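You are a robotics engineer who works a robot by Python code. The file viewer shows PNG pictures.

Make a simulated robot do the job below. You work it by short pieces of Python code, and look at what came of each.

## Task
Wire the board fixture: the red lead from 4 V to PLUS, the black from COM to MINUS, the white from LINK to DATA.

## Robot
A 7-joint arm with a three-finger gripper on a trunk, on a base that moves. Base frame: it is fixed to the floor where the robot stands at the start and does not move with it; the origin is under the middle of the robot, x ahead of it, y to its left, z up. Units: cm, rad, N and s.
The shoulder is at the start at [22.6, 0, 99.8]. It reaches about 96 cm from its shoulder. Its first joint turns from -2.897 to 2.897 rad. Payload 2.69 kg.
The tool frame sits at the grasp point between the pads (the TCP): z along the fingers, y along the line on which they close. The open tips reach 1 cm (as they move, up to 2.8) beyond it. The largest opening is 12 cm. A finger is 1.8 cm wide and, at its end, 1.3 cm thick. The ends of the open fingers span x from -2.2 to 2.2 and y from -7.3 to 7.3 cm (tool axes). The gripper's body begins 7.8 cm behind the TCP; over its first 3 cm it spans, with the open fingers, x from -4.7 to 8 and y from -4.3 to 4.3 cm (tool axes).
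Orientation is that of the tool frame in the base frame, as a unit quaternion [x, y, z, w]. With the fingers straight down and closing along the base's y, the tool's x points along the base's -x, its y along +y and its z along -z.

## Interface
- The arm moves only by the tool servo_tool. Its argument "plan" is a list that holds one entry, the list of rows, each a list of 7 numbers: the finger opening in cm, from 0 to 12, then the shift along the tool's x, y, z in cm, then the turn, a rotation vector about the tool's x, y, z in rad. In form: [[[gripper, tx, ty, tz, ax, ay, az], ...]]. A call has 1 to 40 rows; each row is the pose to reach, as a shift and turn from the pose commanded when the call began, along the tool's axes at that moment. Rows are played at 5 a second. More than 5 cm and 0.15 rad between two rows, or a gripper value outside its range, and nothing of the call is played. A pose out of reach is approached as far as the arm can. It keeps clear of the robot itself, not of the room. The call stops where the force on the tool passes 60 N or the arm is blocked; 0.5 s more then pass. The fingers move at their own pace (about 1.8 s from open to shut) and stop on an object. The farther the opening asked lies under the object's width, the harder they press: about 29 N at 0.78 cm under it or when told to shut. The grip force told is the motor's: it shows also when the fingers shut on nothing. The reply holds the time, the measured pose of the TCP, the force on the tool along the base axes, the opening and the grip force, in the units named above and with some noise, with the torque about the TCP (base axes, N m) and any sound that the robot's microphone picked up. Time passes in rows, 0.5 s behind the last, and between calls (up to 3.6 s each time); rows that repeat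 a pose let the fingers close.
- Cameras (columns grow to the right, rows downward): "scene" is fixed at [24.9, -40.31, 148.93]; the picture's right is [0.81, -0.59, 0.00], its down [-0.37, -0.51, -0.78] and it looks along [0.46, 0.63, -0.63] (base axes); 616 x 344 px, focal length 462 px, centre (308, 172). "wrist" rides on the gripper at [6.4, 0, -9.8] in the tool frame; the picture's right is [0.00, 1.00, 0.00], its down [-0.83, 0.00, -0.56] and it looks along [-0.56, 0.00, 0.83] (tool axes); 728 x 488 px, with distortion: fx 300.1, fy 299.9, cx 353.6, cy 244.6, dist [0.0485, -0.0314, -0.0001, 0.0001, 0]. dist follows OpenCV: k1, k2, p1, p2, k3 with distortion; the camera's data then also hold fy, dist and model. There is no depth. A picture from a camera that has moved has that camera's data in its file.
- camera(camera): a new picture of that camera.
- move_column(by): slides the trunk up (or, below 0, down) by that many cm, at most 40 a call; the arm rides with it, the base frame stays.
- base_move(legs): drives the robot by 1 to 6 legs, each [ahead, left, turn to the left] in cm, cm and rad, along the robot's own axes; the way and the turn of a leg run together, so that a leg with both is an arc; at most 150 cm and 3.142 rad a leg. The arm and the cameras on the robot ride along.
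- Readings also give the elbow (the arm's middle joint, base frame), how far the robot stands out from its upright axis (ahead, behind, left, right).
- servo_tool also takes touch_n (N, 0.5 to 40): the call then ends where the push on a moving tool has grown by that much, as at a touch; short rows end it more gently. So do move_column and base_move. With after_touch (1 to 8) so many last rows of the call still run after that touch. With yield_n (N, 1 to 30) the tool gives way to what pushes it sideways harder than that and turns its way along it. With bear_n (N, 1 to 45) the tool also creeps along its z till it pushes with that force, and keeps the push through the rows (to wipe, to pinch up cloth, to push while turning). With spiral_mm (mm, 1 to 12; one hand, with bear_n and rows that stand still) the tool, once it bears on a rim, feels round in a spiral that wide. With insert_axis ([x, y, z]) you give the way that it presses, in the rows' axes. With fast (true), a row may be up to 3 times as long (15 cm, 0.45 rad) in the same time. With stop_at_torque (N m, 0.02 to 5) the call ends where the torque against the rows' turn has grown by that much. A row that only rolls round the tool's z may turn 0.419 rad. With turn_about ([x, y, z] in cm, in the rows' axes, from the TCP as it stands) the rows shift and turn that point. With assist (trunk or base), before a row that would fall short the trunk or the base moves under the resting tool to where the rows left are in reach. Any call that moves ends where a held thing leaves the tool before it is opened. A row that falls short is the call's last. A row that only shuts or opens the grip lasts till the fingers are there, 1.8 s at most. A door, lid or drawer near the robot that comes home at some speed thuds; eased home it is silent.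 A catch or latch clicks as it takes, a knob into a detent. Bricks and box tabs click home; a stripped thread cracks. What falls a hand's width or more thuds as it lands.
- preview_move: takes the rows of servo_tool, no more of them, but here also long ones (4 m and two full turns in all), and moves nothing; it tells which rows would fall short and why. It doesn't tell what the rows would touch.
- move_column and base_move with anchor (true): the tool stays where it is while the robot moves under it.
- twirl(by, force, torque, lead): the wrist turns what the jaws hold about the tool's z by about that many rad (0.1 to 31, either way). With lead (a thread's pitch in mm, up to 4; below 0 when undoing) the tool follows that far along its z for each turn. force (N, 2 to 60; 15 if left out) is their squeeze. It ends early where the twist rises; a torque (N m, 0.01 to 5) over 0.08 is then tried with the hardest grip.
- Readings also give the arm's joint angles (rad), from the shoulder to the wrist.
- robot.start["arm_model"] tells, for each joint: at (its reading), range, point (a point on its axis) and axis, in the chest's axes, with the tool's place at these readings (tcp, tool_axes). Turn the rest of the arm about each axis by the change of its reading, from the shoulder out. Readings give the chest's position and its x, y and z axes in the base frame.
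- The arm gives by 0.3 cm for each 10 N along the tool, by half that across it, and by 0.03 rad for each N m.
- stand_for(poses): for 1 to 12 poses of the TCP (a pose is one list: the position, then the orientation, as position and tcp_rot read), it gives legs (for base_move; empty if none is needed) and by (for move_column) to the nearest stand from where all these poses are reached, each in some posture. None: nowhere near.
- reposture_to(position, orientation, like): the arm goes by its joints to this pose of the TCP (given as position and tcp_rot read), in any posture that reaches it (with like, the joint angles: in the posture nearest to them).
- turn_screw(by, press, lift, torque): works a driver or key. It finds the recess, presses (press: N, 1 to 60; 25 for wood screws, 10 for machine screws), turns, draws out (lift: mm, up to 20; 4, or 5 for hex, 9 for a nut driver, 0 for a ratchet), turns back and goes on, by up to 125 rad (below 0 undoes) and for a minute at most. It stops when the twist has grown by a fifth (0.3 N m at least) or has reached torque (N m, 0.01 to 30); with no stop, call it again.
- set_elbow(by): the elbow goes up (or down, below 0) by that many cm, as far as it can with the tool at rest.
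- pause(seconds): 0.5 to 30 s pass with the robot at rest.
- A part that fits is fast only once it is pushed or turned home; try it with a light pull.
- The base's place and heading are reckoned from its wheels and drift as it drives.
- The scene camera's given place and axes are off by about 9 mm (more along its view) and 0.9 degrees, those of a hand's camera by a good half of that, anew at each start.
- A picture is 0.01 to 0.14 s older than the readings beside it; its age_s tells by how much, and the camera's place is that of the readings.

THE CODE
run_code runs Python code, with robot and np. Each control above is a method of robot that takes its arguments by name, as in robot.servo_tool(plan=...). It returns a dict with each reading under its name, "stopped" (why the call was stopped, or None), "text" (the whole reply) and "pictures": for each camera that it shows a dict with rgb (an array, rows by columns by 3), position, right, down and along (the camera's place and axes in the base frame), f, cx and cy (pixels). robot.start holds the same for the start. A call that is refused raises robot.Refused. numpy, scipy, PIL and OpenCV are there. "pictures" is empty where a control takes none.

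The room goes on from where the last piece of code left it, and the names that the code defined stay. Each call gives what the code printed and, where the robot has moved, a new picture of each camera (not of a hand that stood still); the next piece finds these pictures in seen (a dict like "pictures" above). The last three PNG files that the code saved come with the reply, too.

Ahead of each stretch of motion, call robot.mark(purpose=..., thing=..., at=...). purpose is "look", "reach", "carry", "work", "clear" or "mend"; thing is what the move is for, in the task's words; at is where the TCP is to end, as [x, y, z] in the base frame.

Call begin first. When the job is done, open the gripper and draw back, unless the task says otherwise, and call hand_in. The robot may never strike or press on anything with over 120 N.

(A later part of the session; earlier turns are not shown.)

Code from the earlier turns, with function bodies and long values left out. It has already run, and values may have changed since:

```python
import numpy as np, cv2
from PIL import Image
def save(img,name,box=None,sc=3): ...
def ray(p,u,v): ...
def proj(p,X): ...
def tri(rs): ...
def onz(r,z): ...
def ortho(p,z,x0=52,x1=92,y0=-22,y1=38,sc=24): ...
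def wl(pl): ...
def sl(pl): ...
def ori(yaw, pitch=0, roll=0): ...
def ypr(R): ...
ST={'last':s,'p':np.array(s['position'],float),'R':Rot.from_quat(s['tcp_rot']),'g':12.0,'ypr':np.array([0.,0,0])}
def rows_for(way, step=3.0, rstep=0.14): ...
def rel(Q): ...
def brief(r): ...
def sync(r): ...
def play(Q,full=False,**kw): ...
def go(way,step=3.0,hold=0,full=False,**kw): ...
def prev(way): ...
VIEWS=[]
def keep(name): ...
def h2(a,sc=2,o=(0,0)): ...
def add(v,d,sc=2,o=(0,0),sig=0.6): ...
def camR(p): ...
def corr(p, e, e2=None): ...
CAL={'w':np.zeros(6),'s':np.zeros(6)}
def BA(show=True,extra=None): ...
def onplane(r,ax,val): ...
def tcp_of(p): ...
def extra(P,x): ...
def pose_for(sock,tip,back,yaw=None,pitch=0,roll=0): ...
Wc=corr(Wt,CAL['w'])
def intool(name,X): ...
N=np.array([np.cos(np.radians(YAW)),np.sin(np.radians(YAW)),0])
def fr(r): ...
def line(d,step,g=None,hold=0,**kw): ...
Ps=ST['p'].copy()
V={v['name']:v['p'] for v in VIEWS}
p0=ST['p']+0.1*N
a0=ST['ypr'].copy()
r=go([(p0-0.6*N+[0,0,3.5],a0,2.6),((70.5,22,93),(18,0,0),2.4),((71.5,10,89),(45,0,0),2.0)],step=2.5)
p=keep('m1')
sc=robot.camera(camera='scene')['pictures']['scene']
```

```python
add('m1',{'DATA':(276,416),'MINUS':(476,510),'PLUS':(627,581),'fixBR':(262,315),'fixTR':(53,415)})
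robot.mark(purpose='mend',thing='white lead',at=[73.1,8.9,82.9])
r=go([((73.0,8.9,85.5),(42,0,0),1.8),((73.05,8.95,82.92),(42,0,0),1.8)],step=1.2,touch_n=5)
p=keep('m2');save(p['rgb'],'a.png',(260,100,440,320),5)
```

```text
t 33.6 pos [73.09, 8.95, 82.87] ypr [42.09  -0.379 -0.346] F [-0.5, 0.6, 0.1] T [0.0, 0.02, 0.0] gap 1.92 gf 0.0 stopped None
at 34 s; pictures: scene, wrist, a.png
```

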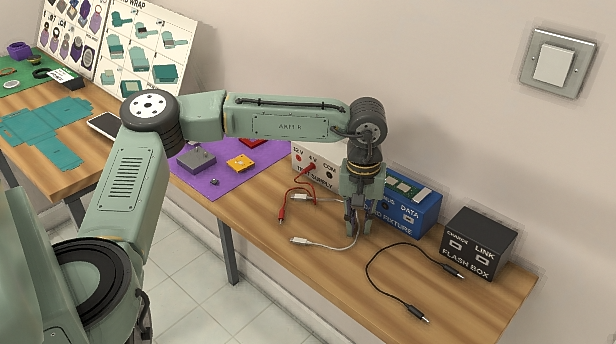

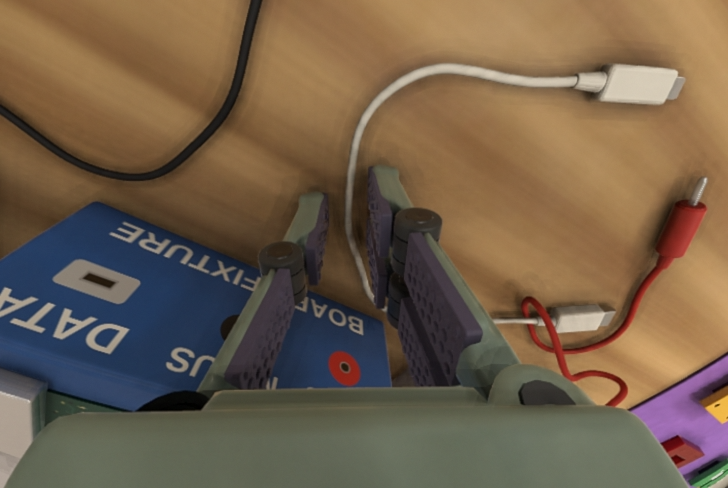

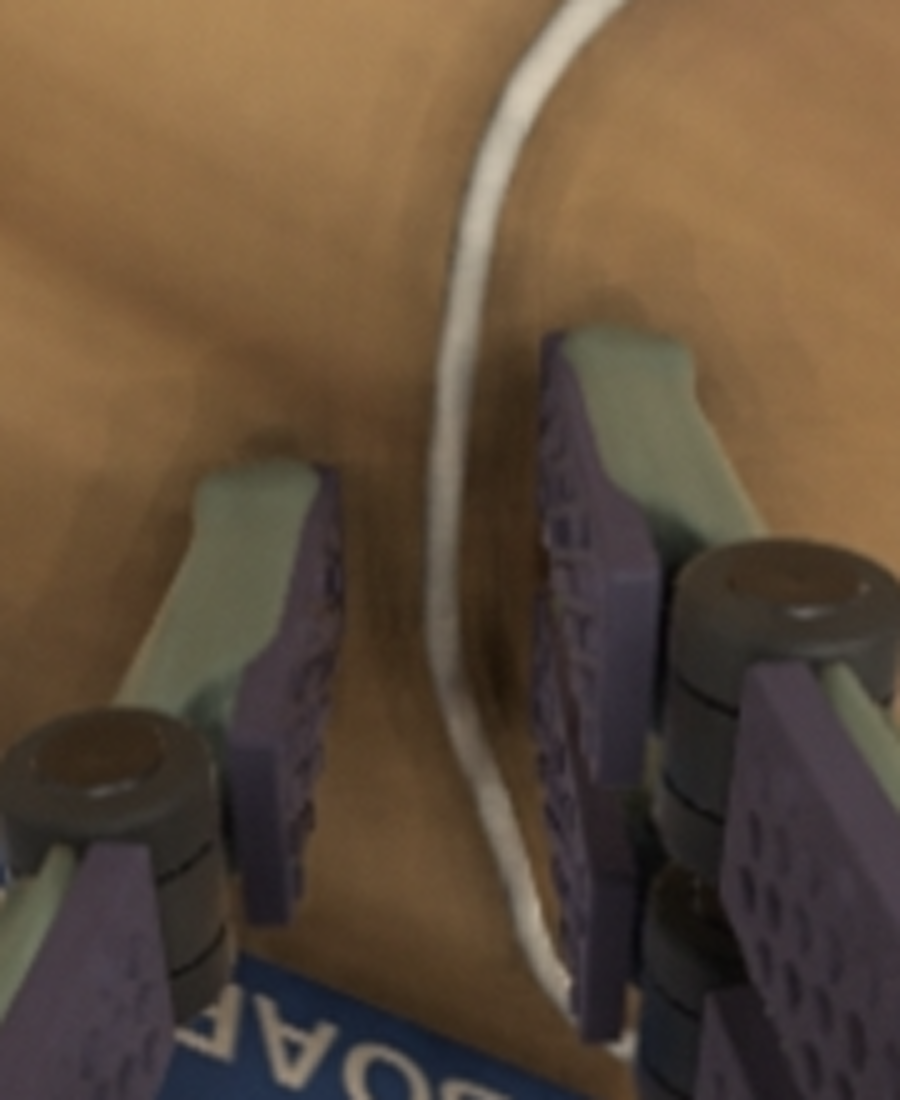

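```python
q=np.r_[ST['p']+[0,0,-0.06],ST['ypr'],0.0]
r=play(np.array([q]*4))
robot.mark(purpose='mend',thing='white lead',at=[73.5,0.5,86])
r=go([((73.2,7.5,84.8),(42,0,0),0),((73.8,0.5,86),(42,0,0),0)],step=1.2)
p=keep('m3');save(p['rgb'],'a.png',None,2)
sc=robot.camera(camera='scene')['pictures']['scene'];save(sc['rgb'],'c.png',(260,130,440,300),6)
```

```text
t 35.0 pos [73.09, 8.96, 82.87] ypr [42.09  -0.379 -0.346] F [0.0, -0.2, 0.2] T [-0.01, 0.02, -0.01] gap 0.0 gf 23.4 stopped None
t 37.0 pos [73.68, 0.44, 85.94] ypr [42.198 -0.296 -0.131] F [0.3, 0.9, 0.4] T [-0.01, 0.0, 0.01] gap 0.0 gf 23.0 stopped None
at 37 s; pictures: scene, wrist, a.png, c.png
```

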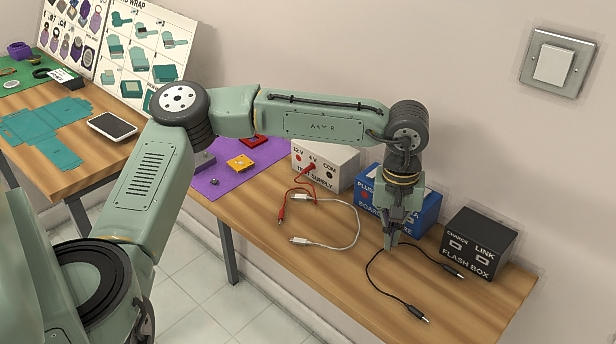

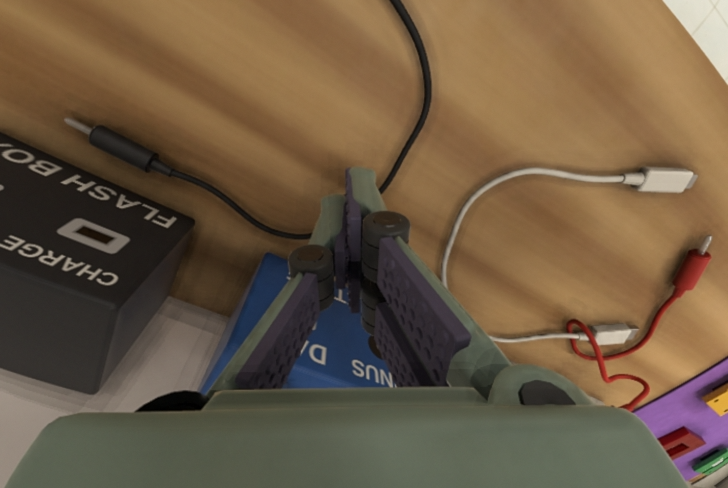

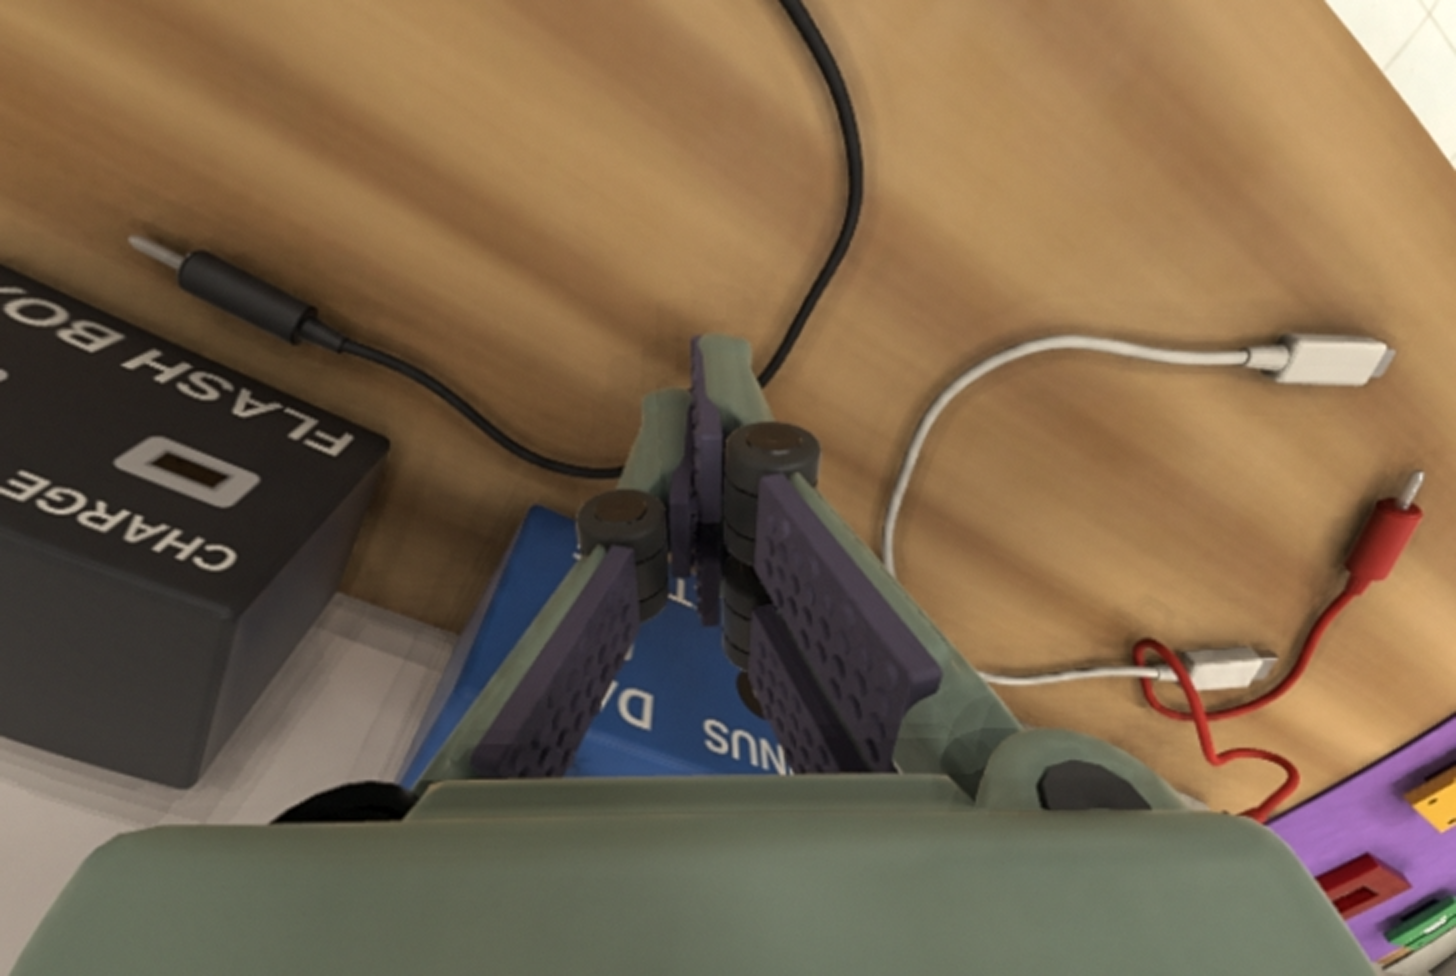

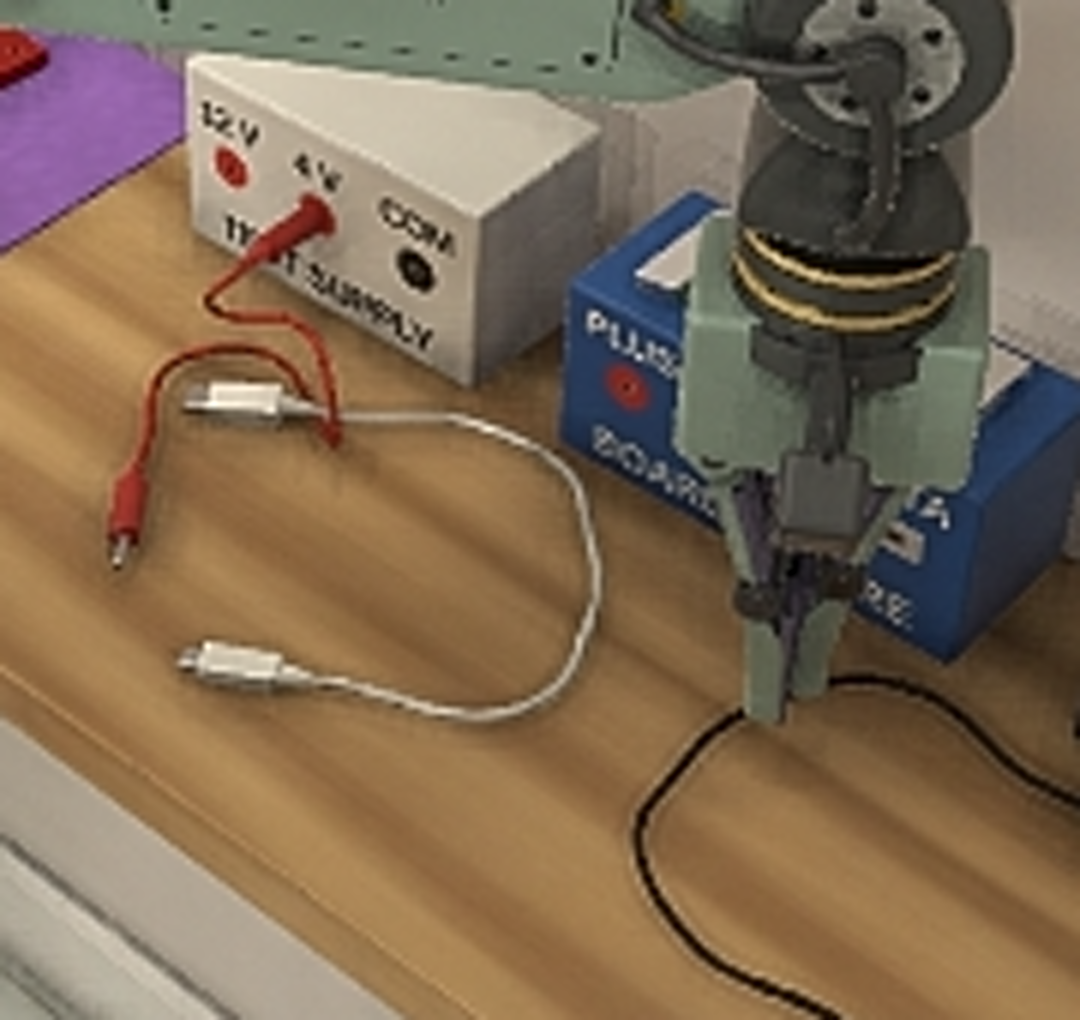

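```python
add('m3',{'CHARGE':(188,471),'flBL':(389,440),'fixBR':(534,506)})
robot.mark(purpose='mend',thing='white lead',at=[73.0,8.8,82.5])
r=go([((73.1,6,86),(43,0,0),1.3),((72.9,8.85,84.2),(43,0,0),1.3)],step=2.0)
r=line([0,0,-1.8],0.25,touch_n=3)
p=keep('m4');save(p['rgb'],'a.png',(260,100,440,320),5)
```

```text
t 38.3 pos [72.84, 8.81, 84.27] ypr [43.07  -0.339 -0.236] F [0.1, -0.2, -0.1] T [0.0, 0.0, -0.01] gap 1.24 gf 0.0 stopped None
t: 40.6
position: [72.74, 8.85, 82.84]
tcp_rot: [-0.367, 0.93, -0.002, -0.002]
force: [-0.1, -0.8, 0.7]
ft_torque: [0.0, -0.01, 0.02]
finger_gap: 1.24
gripper_force: 0.2
joint angles: [-1.061, 1.777, 1.585, 1.752, -1.777, -1.517, -1.436]
elbow: [42.77, 29.06, 107.18]
joints allow a turn about the tool's z of: [4.363, -1.571]
trunk travel left (down, up): [-57.8, 3.5]
robot x, y, heading: [-0.15, -0.3, -0.0]
stands out: [78.0, 30.6, 36.4, 30.6]
chest position: [12.57, -0.06, 100.2]
chest axes: [[1.0, 0.0, 0.0], [0.0, 1.0, 0.0], [0.0, 0.0, 1.0]]
stopped in row 8: the force on the tool changed by as much as was asked; the commanded pose now lies on the row's line, as far along as the tool got
at 41 s; pictures: scene, wrist, a.png
```

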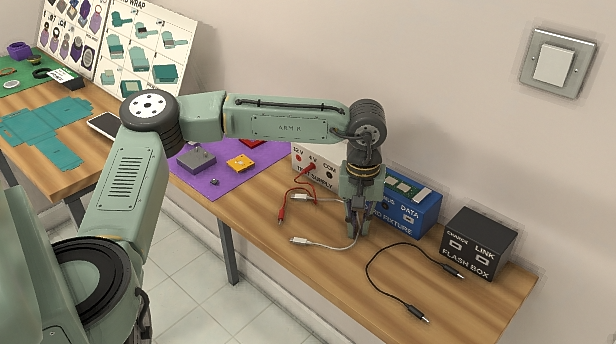

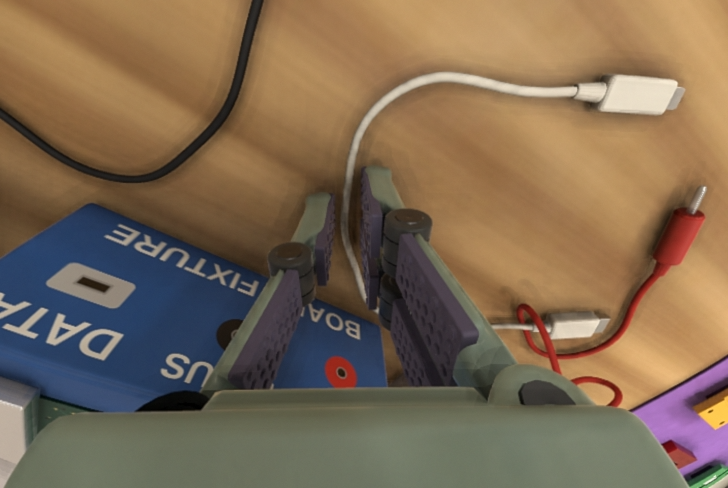

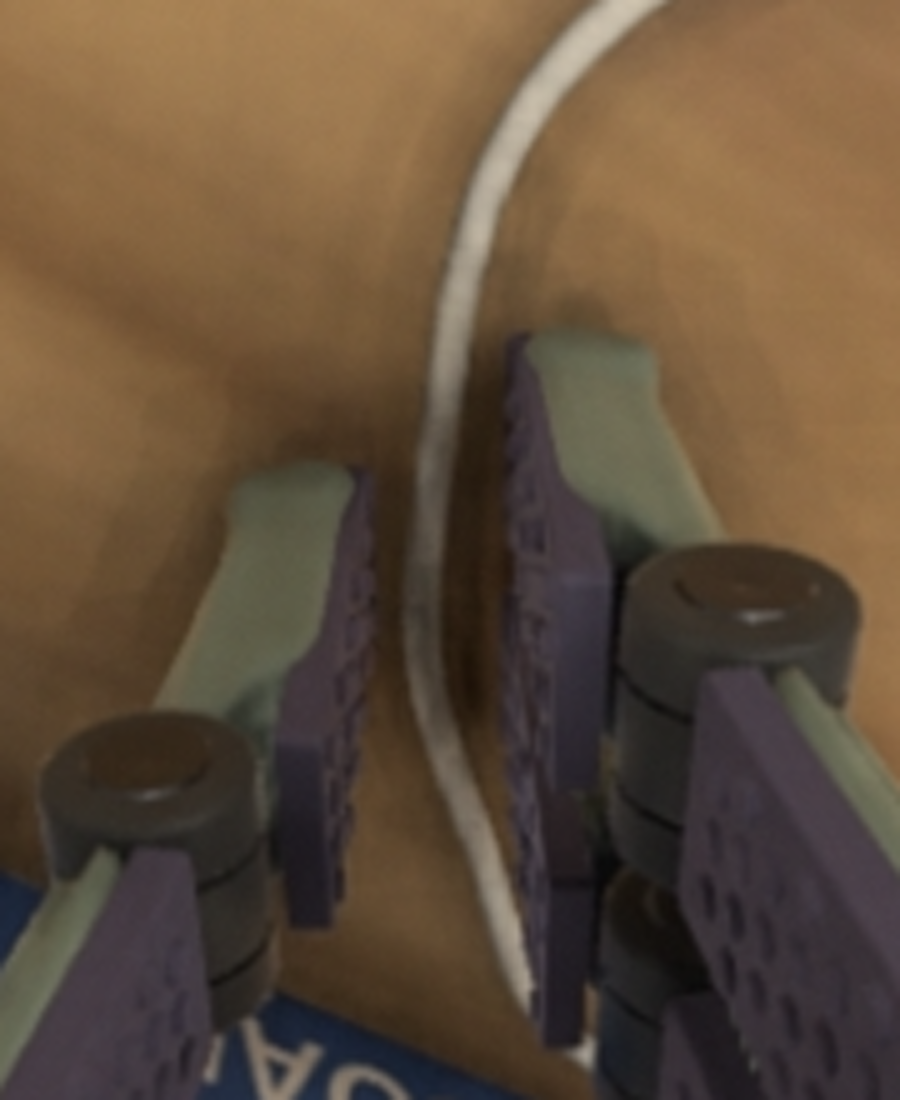

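```python
print(tcp_of(p)[0],ST['p'])
p0=ST['p'].copy();p0[2]=82.72
Q=np.array([np.r_[p0+[0,0,dz],ST['ypr'],g] for dz,g in ((-0.05,1.24),(-0.15,0.9),(-0.25,0.5),(-0.3,0),(-0.3,0),(-0.3,0))])
r=play(Q)
p=keep('m5');save(p['rgb'],'a.png',(260,100,440,320),5)
```

```text
[72.913  8.87  82.74 ] [72.74  8.85 82.84]
t 42.1 pos [72.78, 8.91, 82.63] ypr [43.326 -0.362  0.02 ] F [-2.5, 2.0, 6.5] T [0.09, -0.04, 0.02] gap 0.26 gf 29.0 stopped None
at 42 s; pictures: scene, wrist, a.png
```

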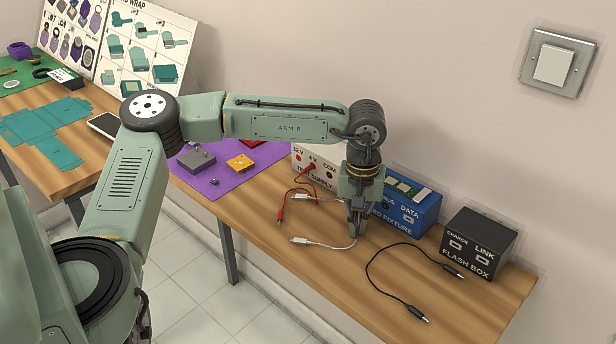

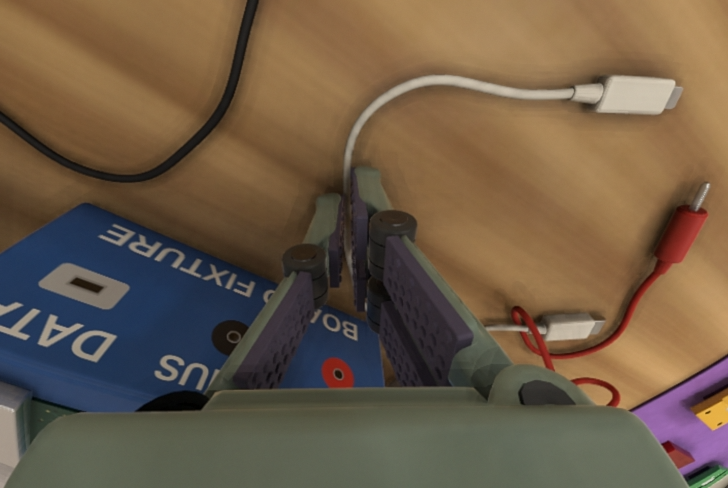

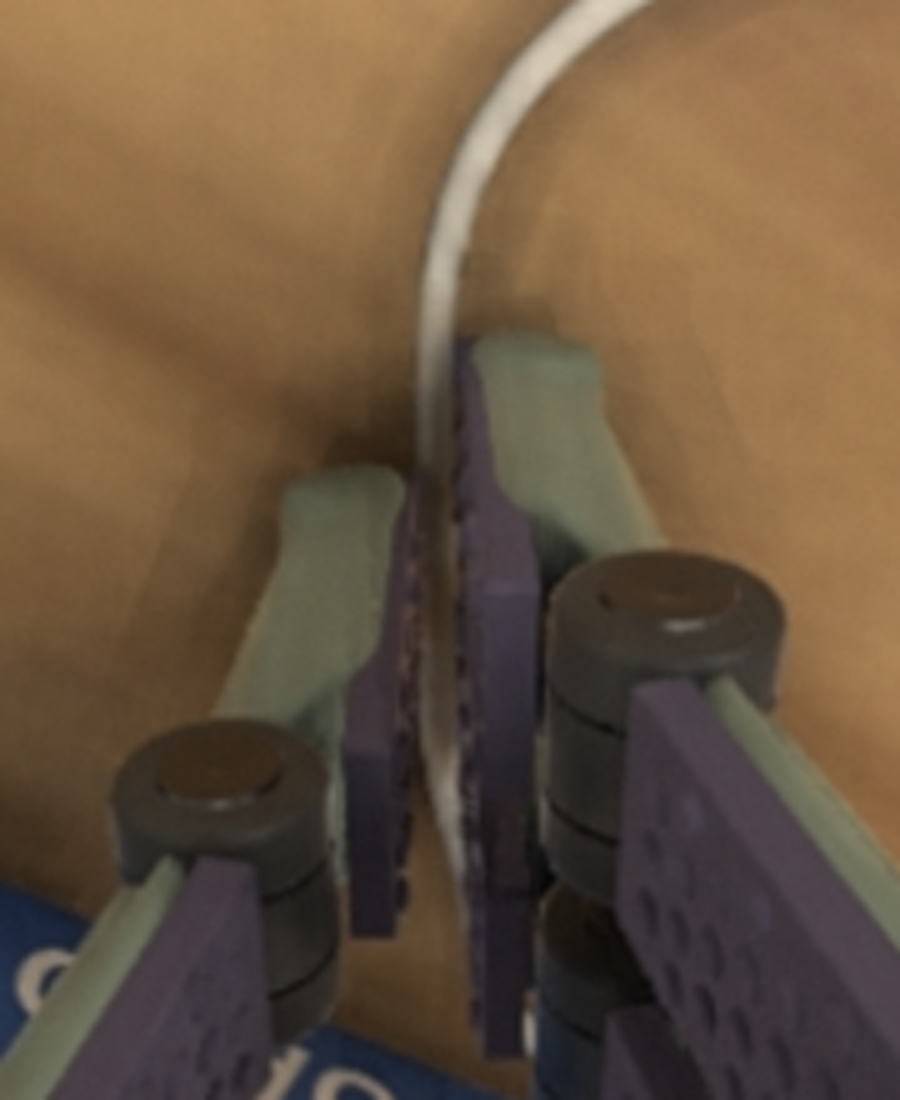

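```python
robot.mark(purpose='mend',thing='white lead',at=[73.8,0.5,86])
r=go([((72.9,8.0,84.5),(43,0,0),0),((73.8,0.5,86),(43,0,0),0)],step=1.2)
p=keep('m6');save(p['rgb'],'a.png',None,2)
sc=robot.camera(camera='scene')['pictures']['scene'];save(sc['rgb'],'c.png',(260,130,440,300),6)
```

```text
t 44.3 pos [73.86, 0.44, 86.01] ypr [43.326  0.042  0.107] F [-0.2, -0.3, 0.0] T [0.02, -0.01, 0.01] gap 0.26 gf 28.7 stopped None
at 44 s; pictures: scene, wrist, a.png, c.png
```

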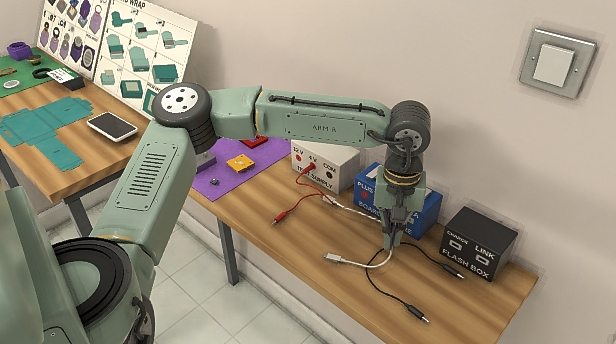

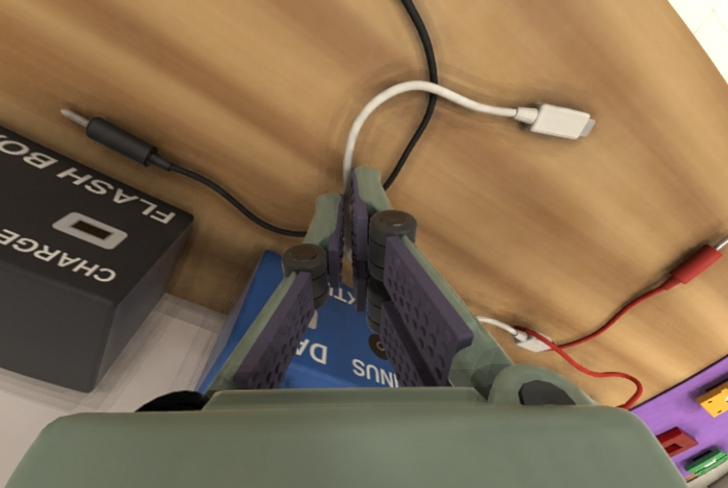

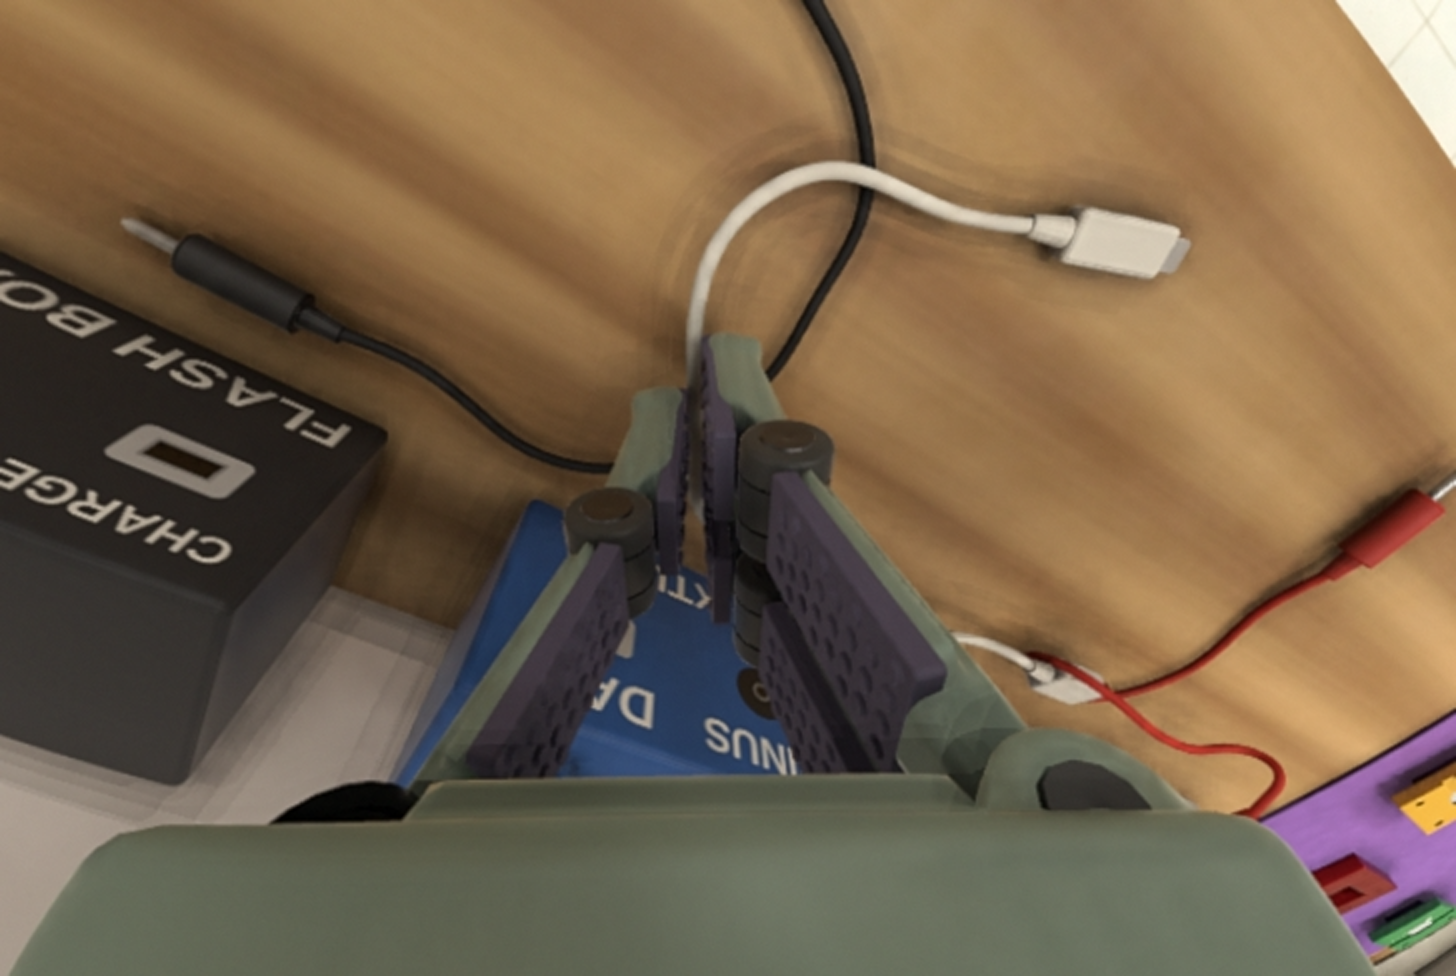

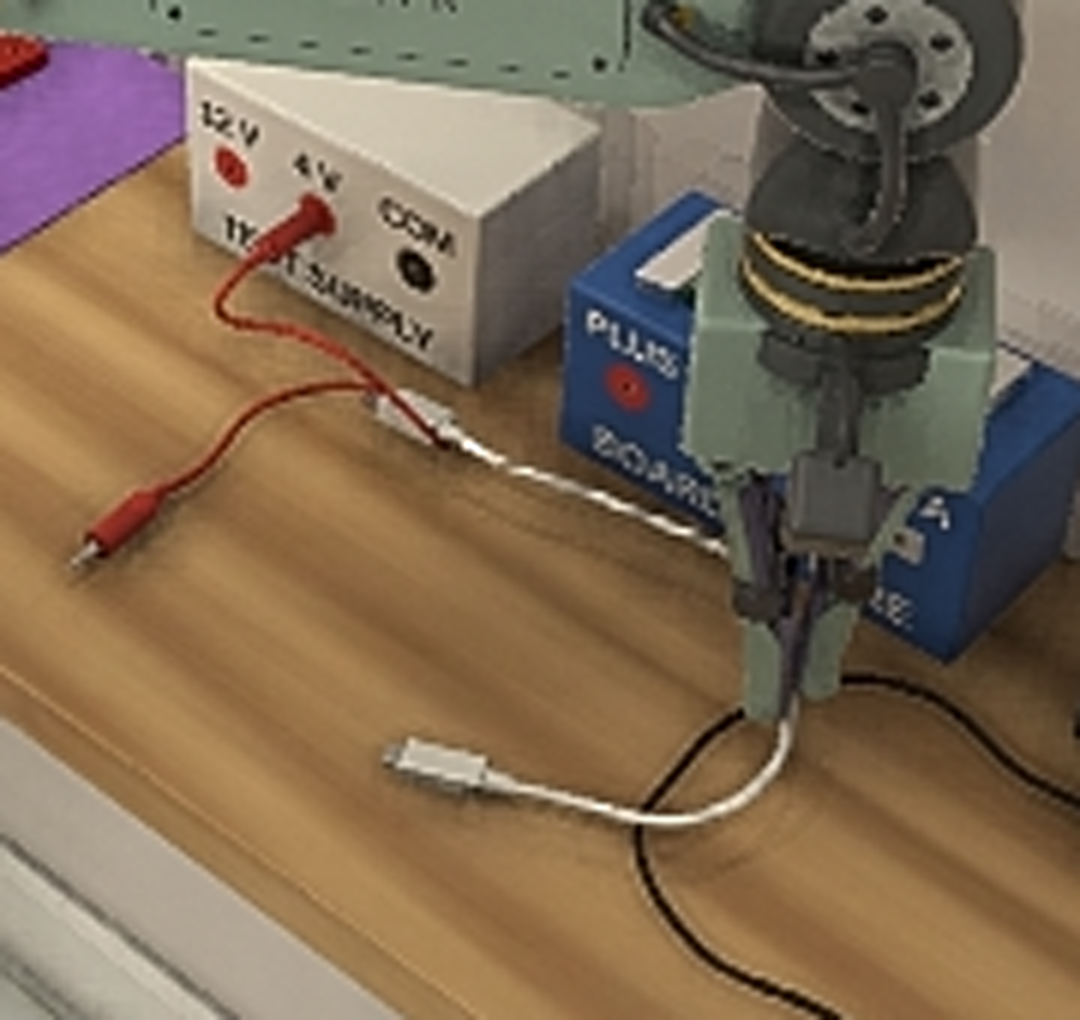

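```python
def avg(cam,n=6):
    ps=[robot.camera(camera=cam)['pictures'][cam] for i in range(n)]
    q=dict(ps[-1]);q['rgb']=np.mean([x['rgb'] for x in ps],0).round().astype(np.uint8);return q
pw=avg('wrist');psn=avg('scene')
save(pw['rgb'],'a.png',(460,290,660,420),7)
save(psn['rgb'],'b.png',(285,160,375,230),14)
cw=corr(pw,CAL['w']);cs=corr(psn,CAL['s'])
for k,(a,b) in {'bight':((445,443),(1030,655)),'Brear':((455,432),(1045,675)),'rA rear':((155,497),(1345,560))}.items():
    print(k,*tri([ray(cs,*h2(a,6,(260,130))),ray(cw,*h2(b))]))
```

```text
bight [73.72  17.882 80.643] [0.16, 0.16]
Brear [73.385 16.919 82.21 ] [0.05, 0.05]
rA rear [63.588 21.759 80.612] [0.18, 0.18]
at 44 s; pictures: a.png, b.png
```

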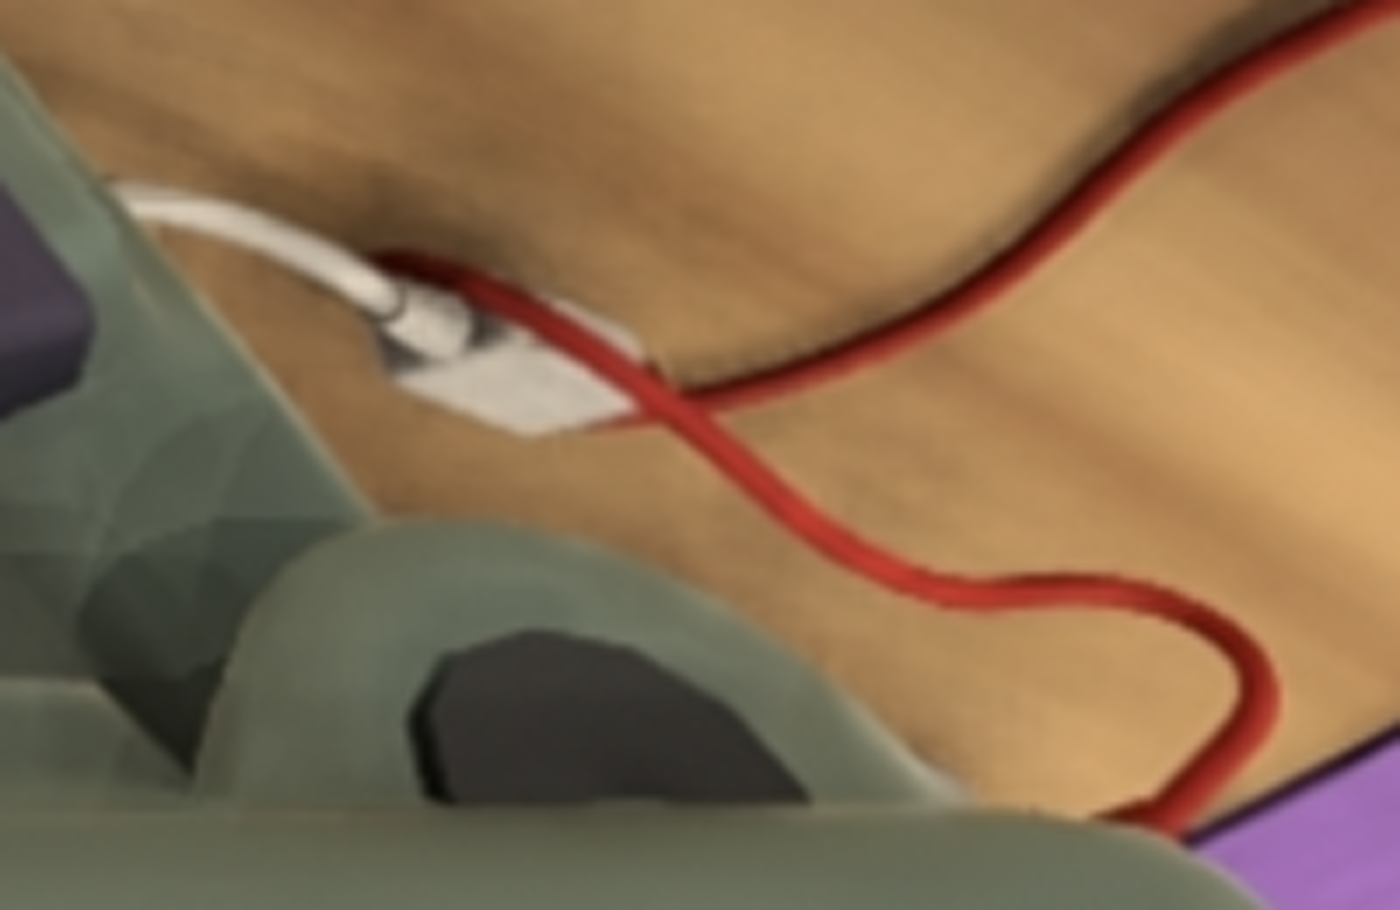

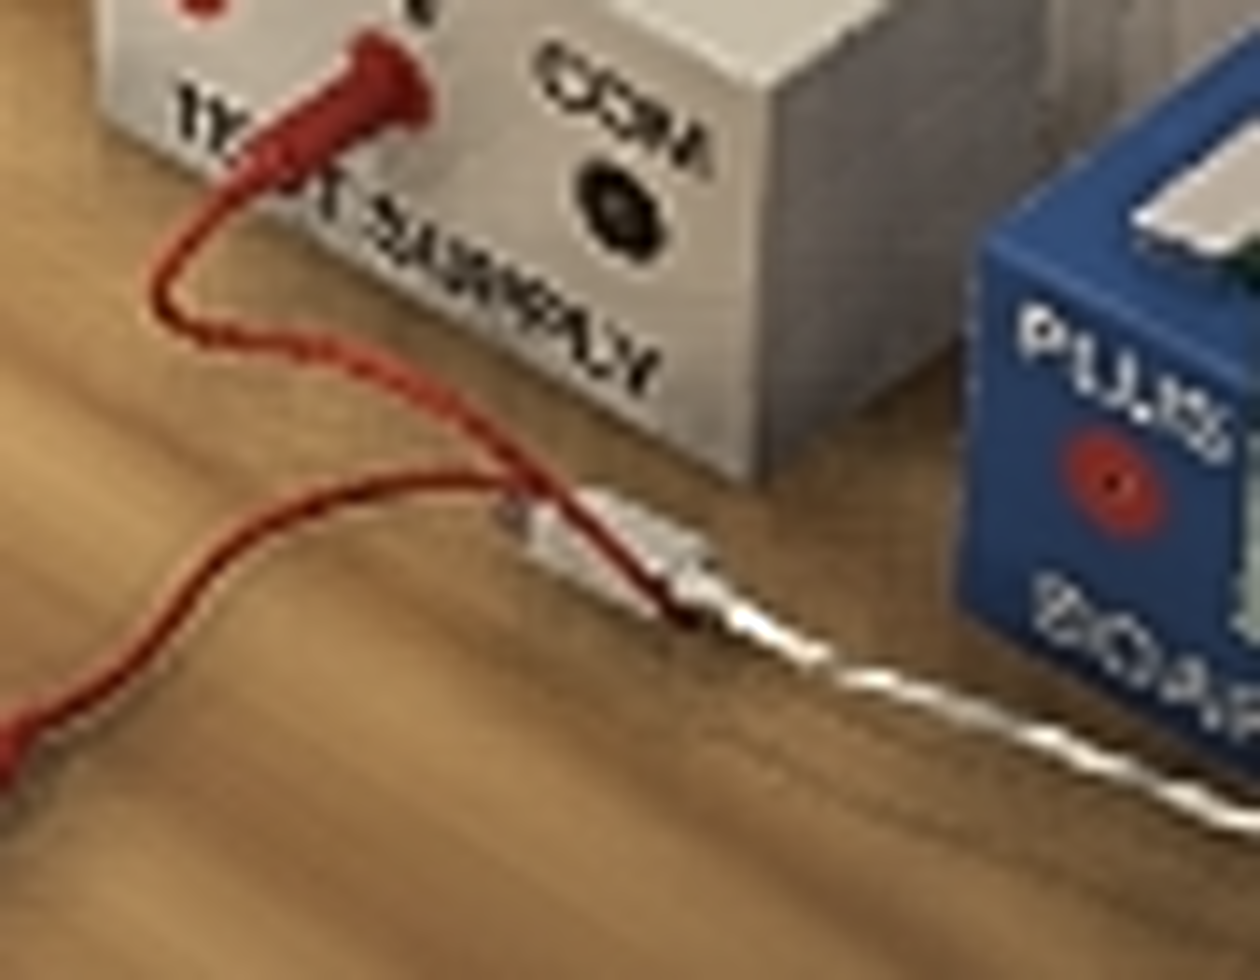

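```python
robot.mark(purpose='mend',thing='white lead',at=[76.3,2.2,85.5])
r=go([((74.6,2.0,85.7),(42,0,0),0),((76.5,2.4,85.5),(39,0,0),0)],step=0.7,touch_n=5)
pw=avg('wrist');psn=avg('scene')
save(pw['rgb'],'a.png',(440,260,680,420),6)
save(psn['rgb'],'b.png',(275,160,405,260),10)
```

```text
t 46.1 pos [76.65, 2.31, 85.45] ypr [39.007 -0.362  0.007] F [0.0, 0.6, 0.6] T [-0.01, 0.01, 0.04] gap 0.26 gf 28.4 stopped None
at 46 s; pictures: scene, wrist, a.png, b.png
```

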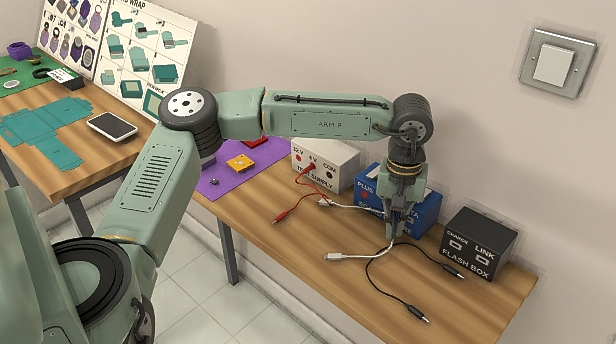

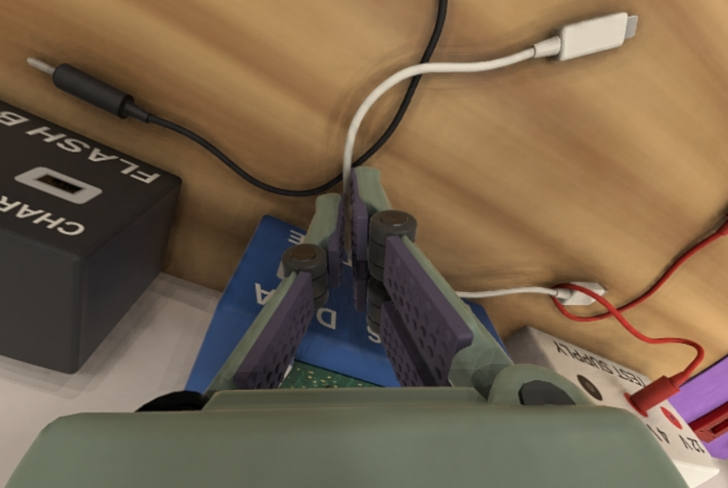

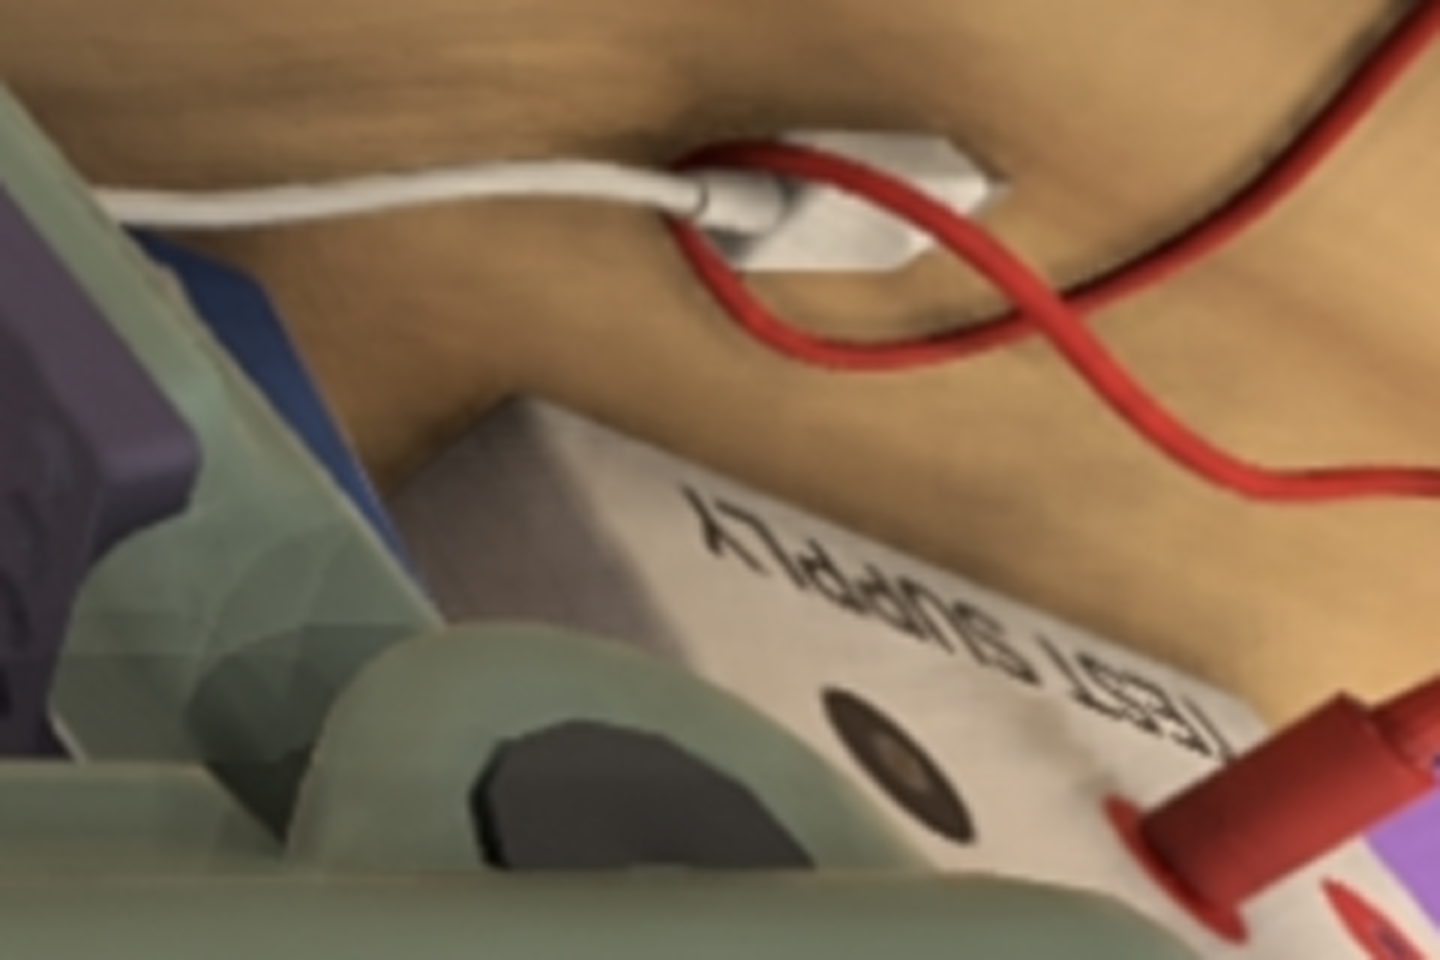

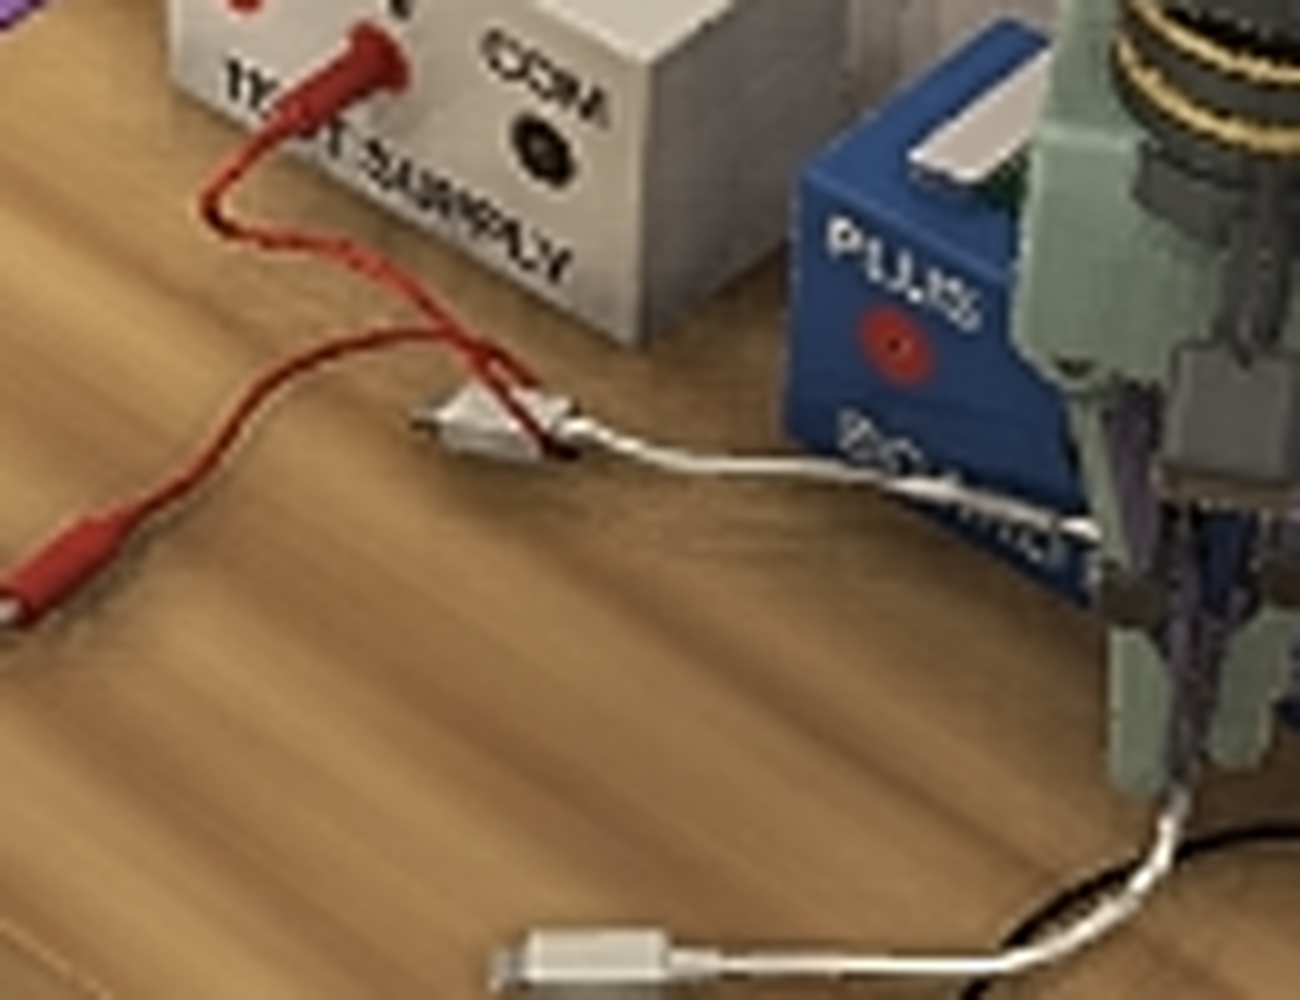

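```python
robot.mark(purpose='mend',thing='white lead',at=[76.5,4,93])
r=go([((76.6,3.8,93),(39,0,0),0)],step=1.0,touch_n=5)
pw=avg('wrist');psn=avg('scene')
save(pw['rgb'],'a.png',(400,200,680,420),5)
save(psn['rgb'],'b.png',(270,150,420,280),9)
```

```text
t 49.8 pos [76.77, 3.82, 92.92] ypr [39.007 -0.362  0.007] F [0.1, 0.9, 0.4] T [-0.02, 0.0, 0.0] gap 0.26 gf 28.6 stopped None
at 50 s; pictures: scene, wrist, a.png, b.png
```

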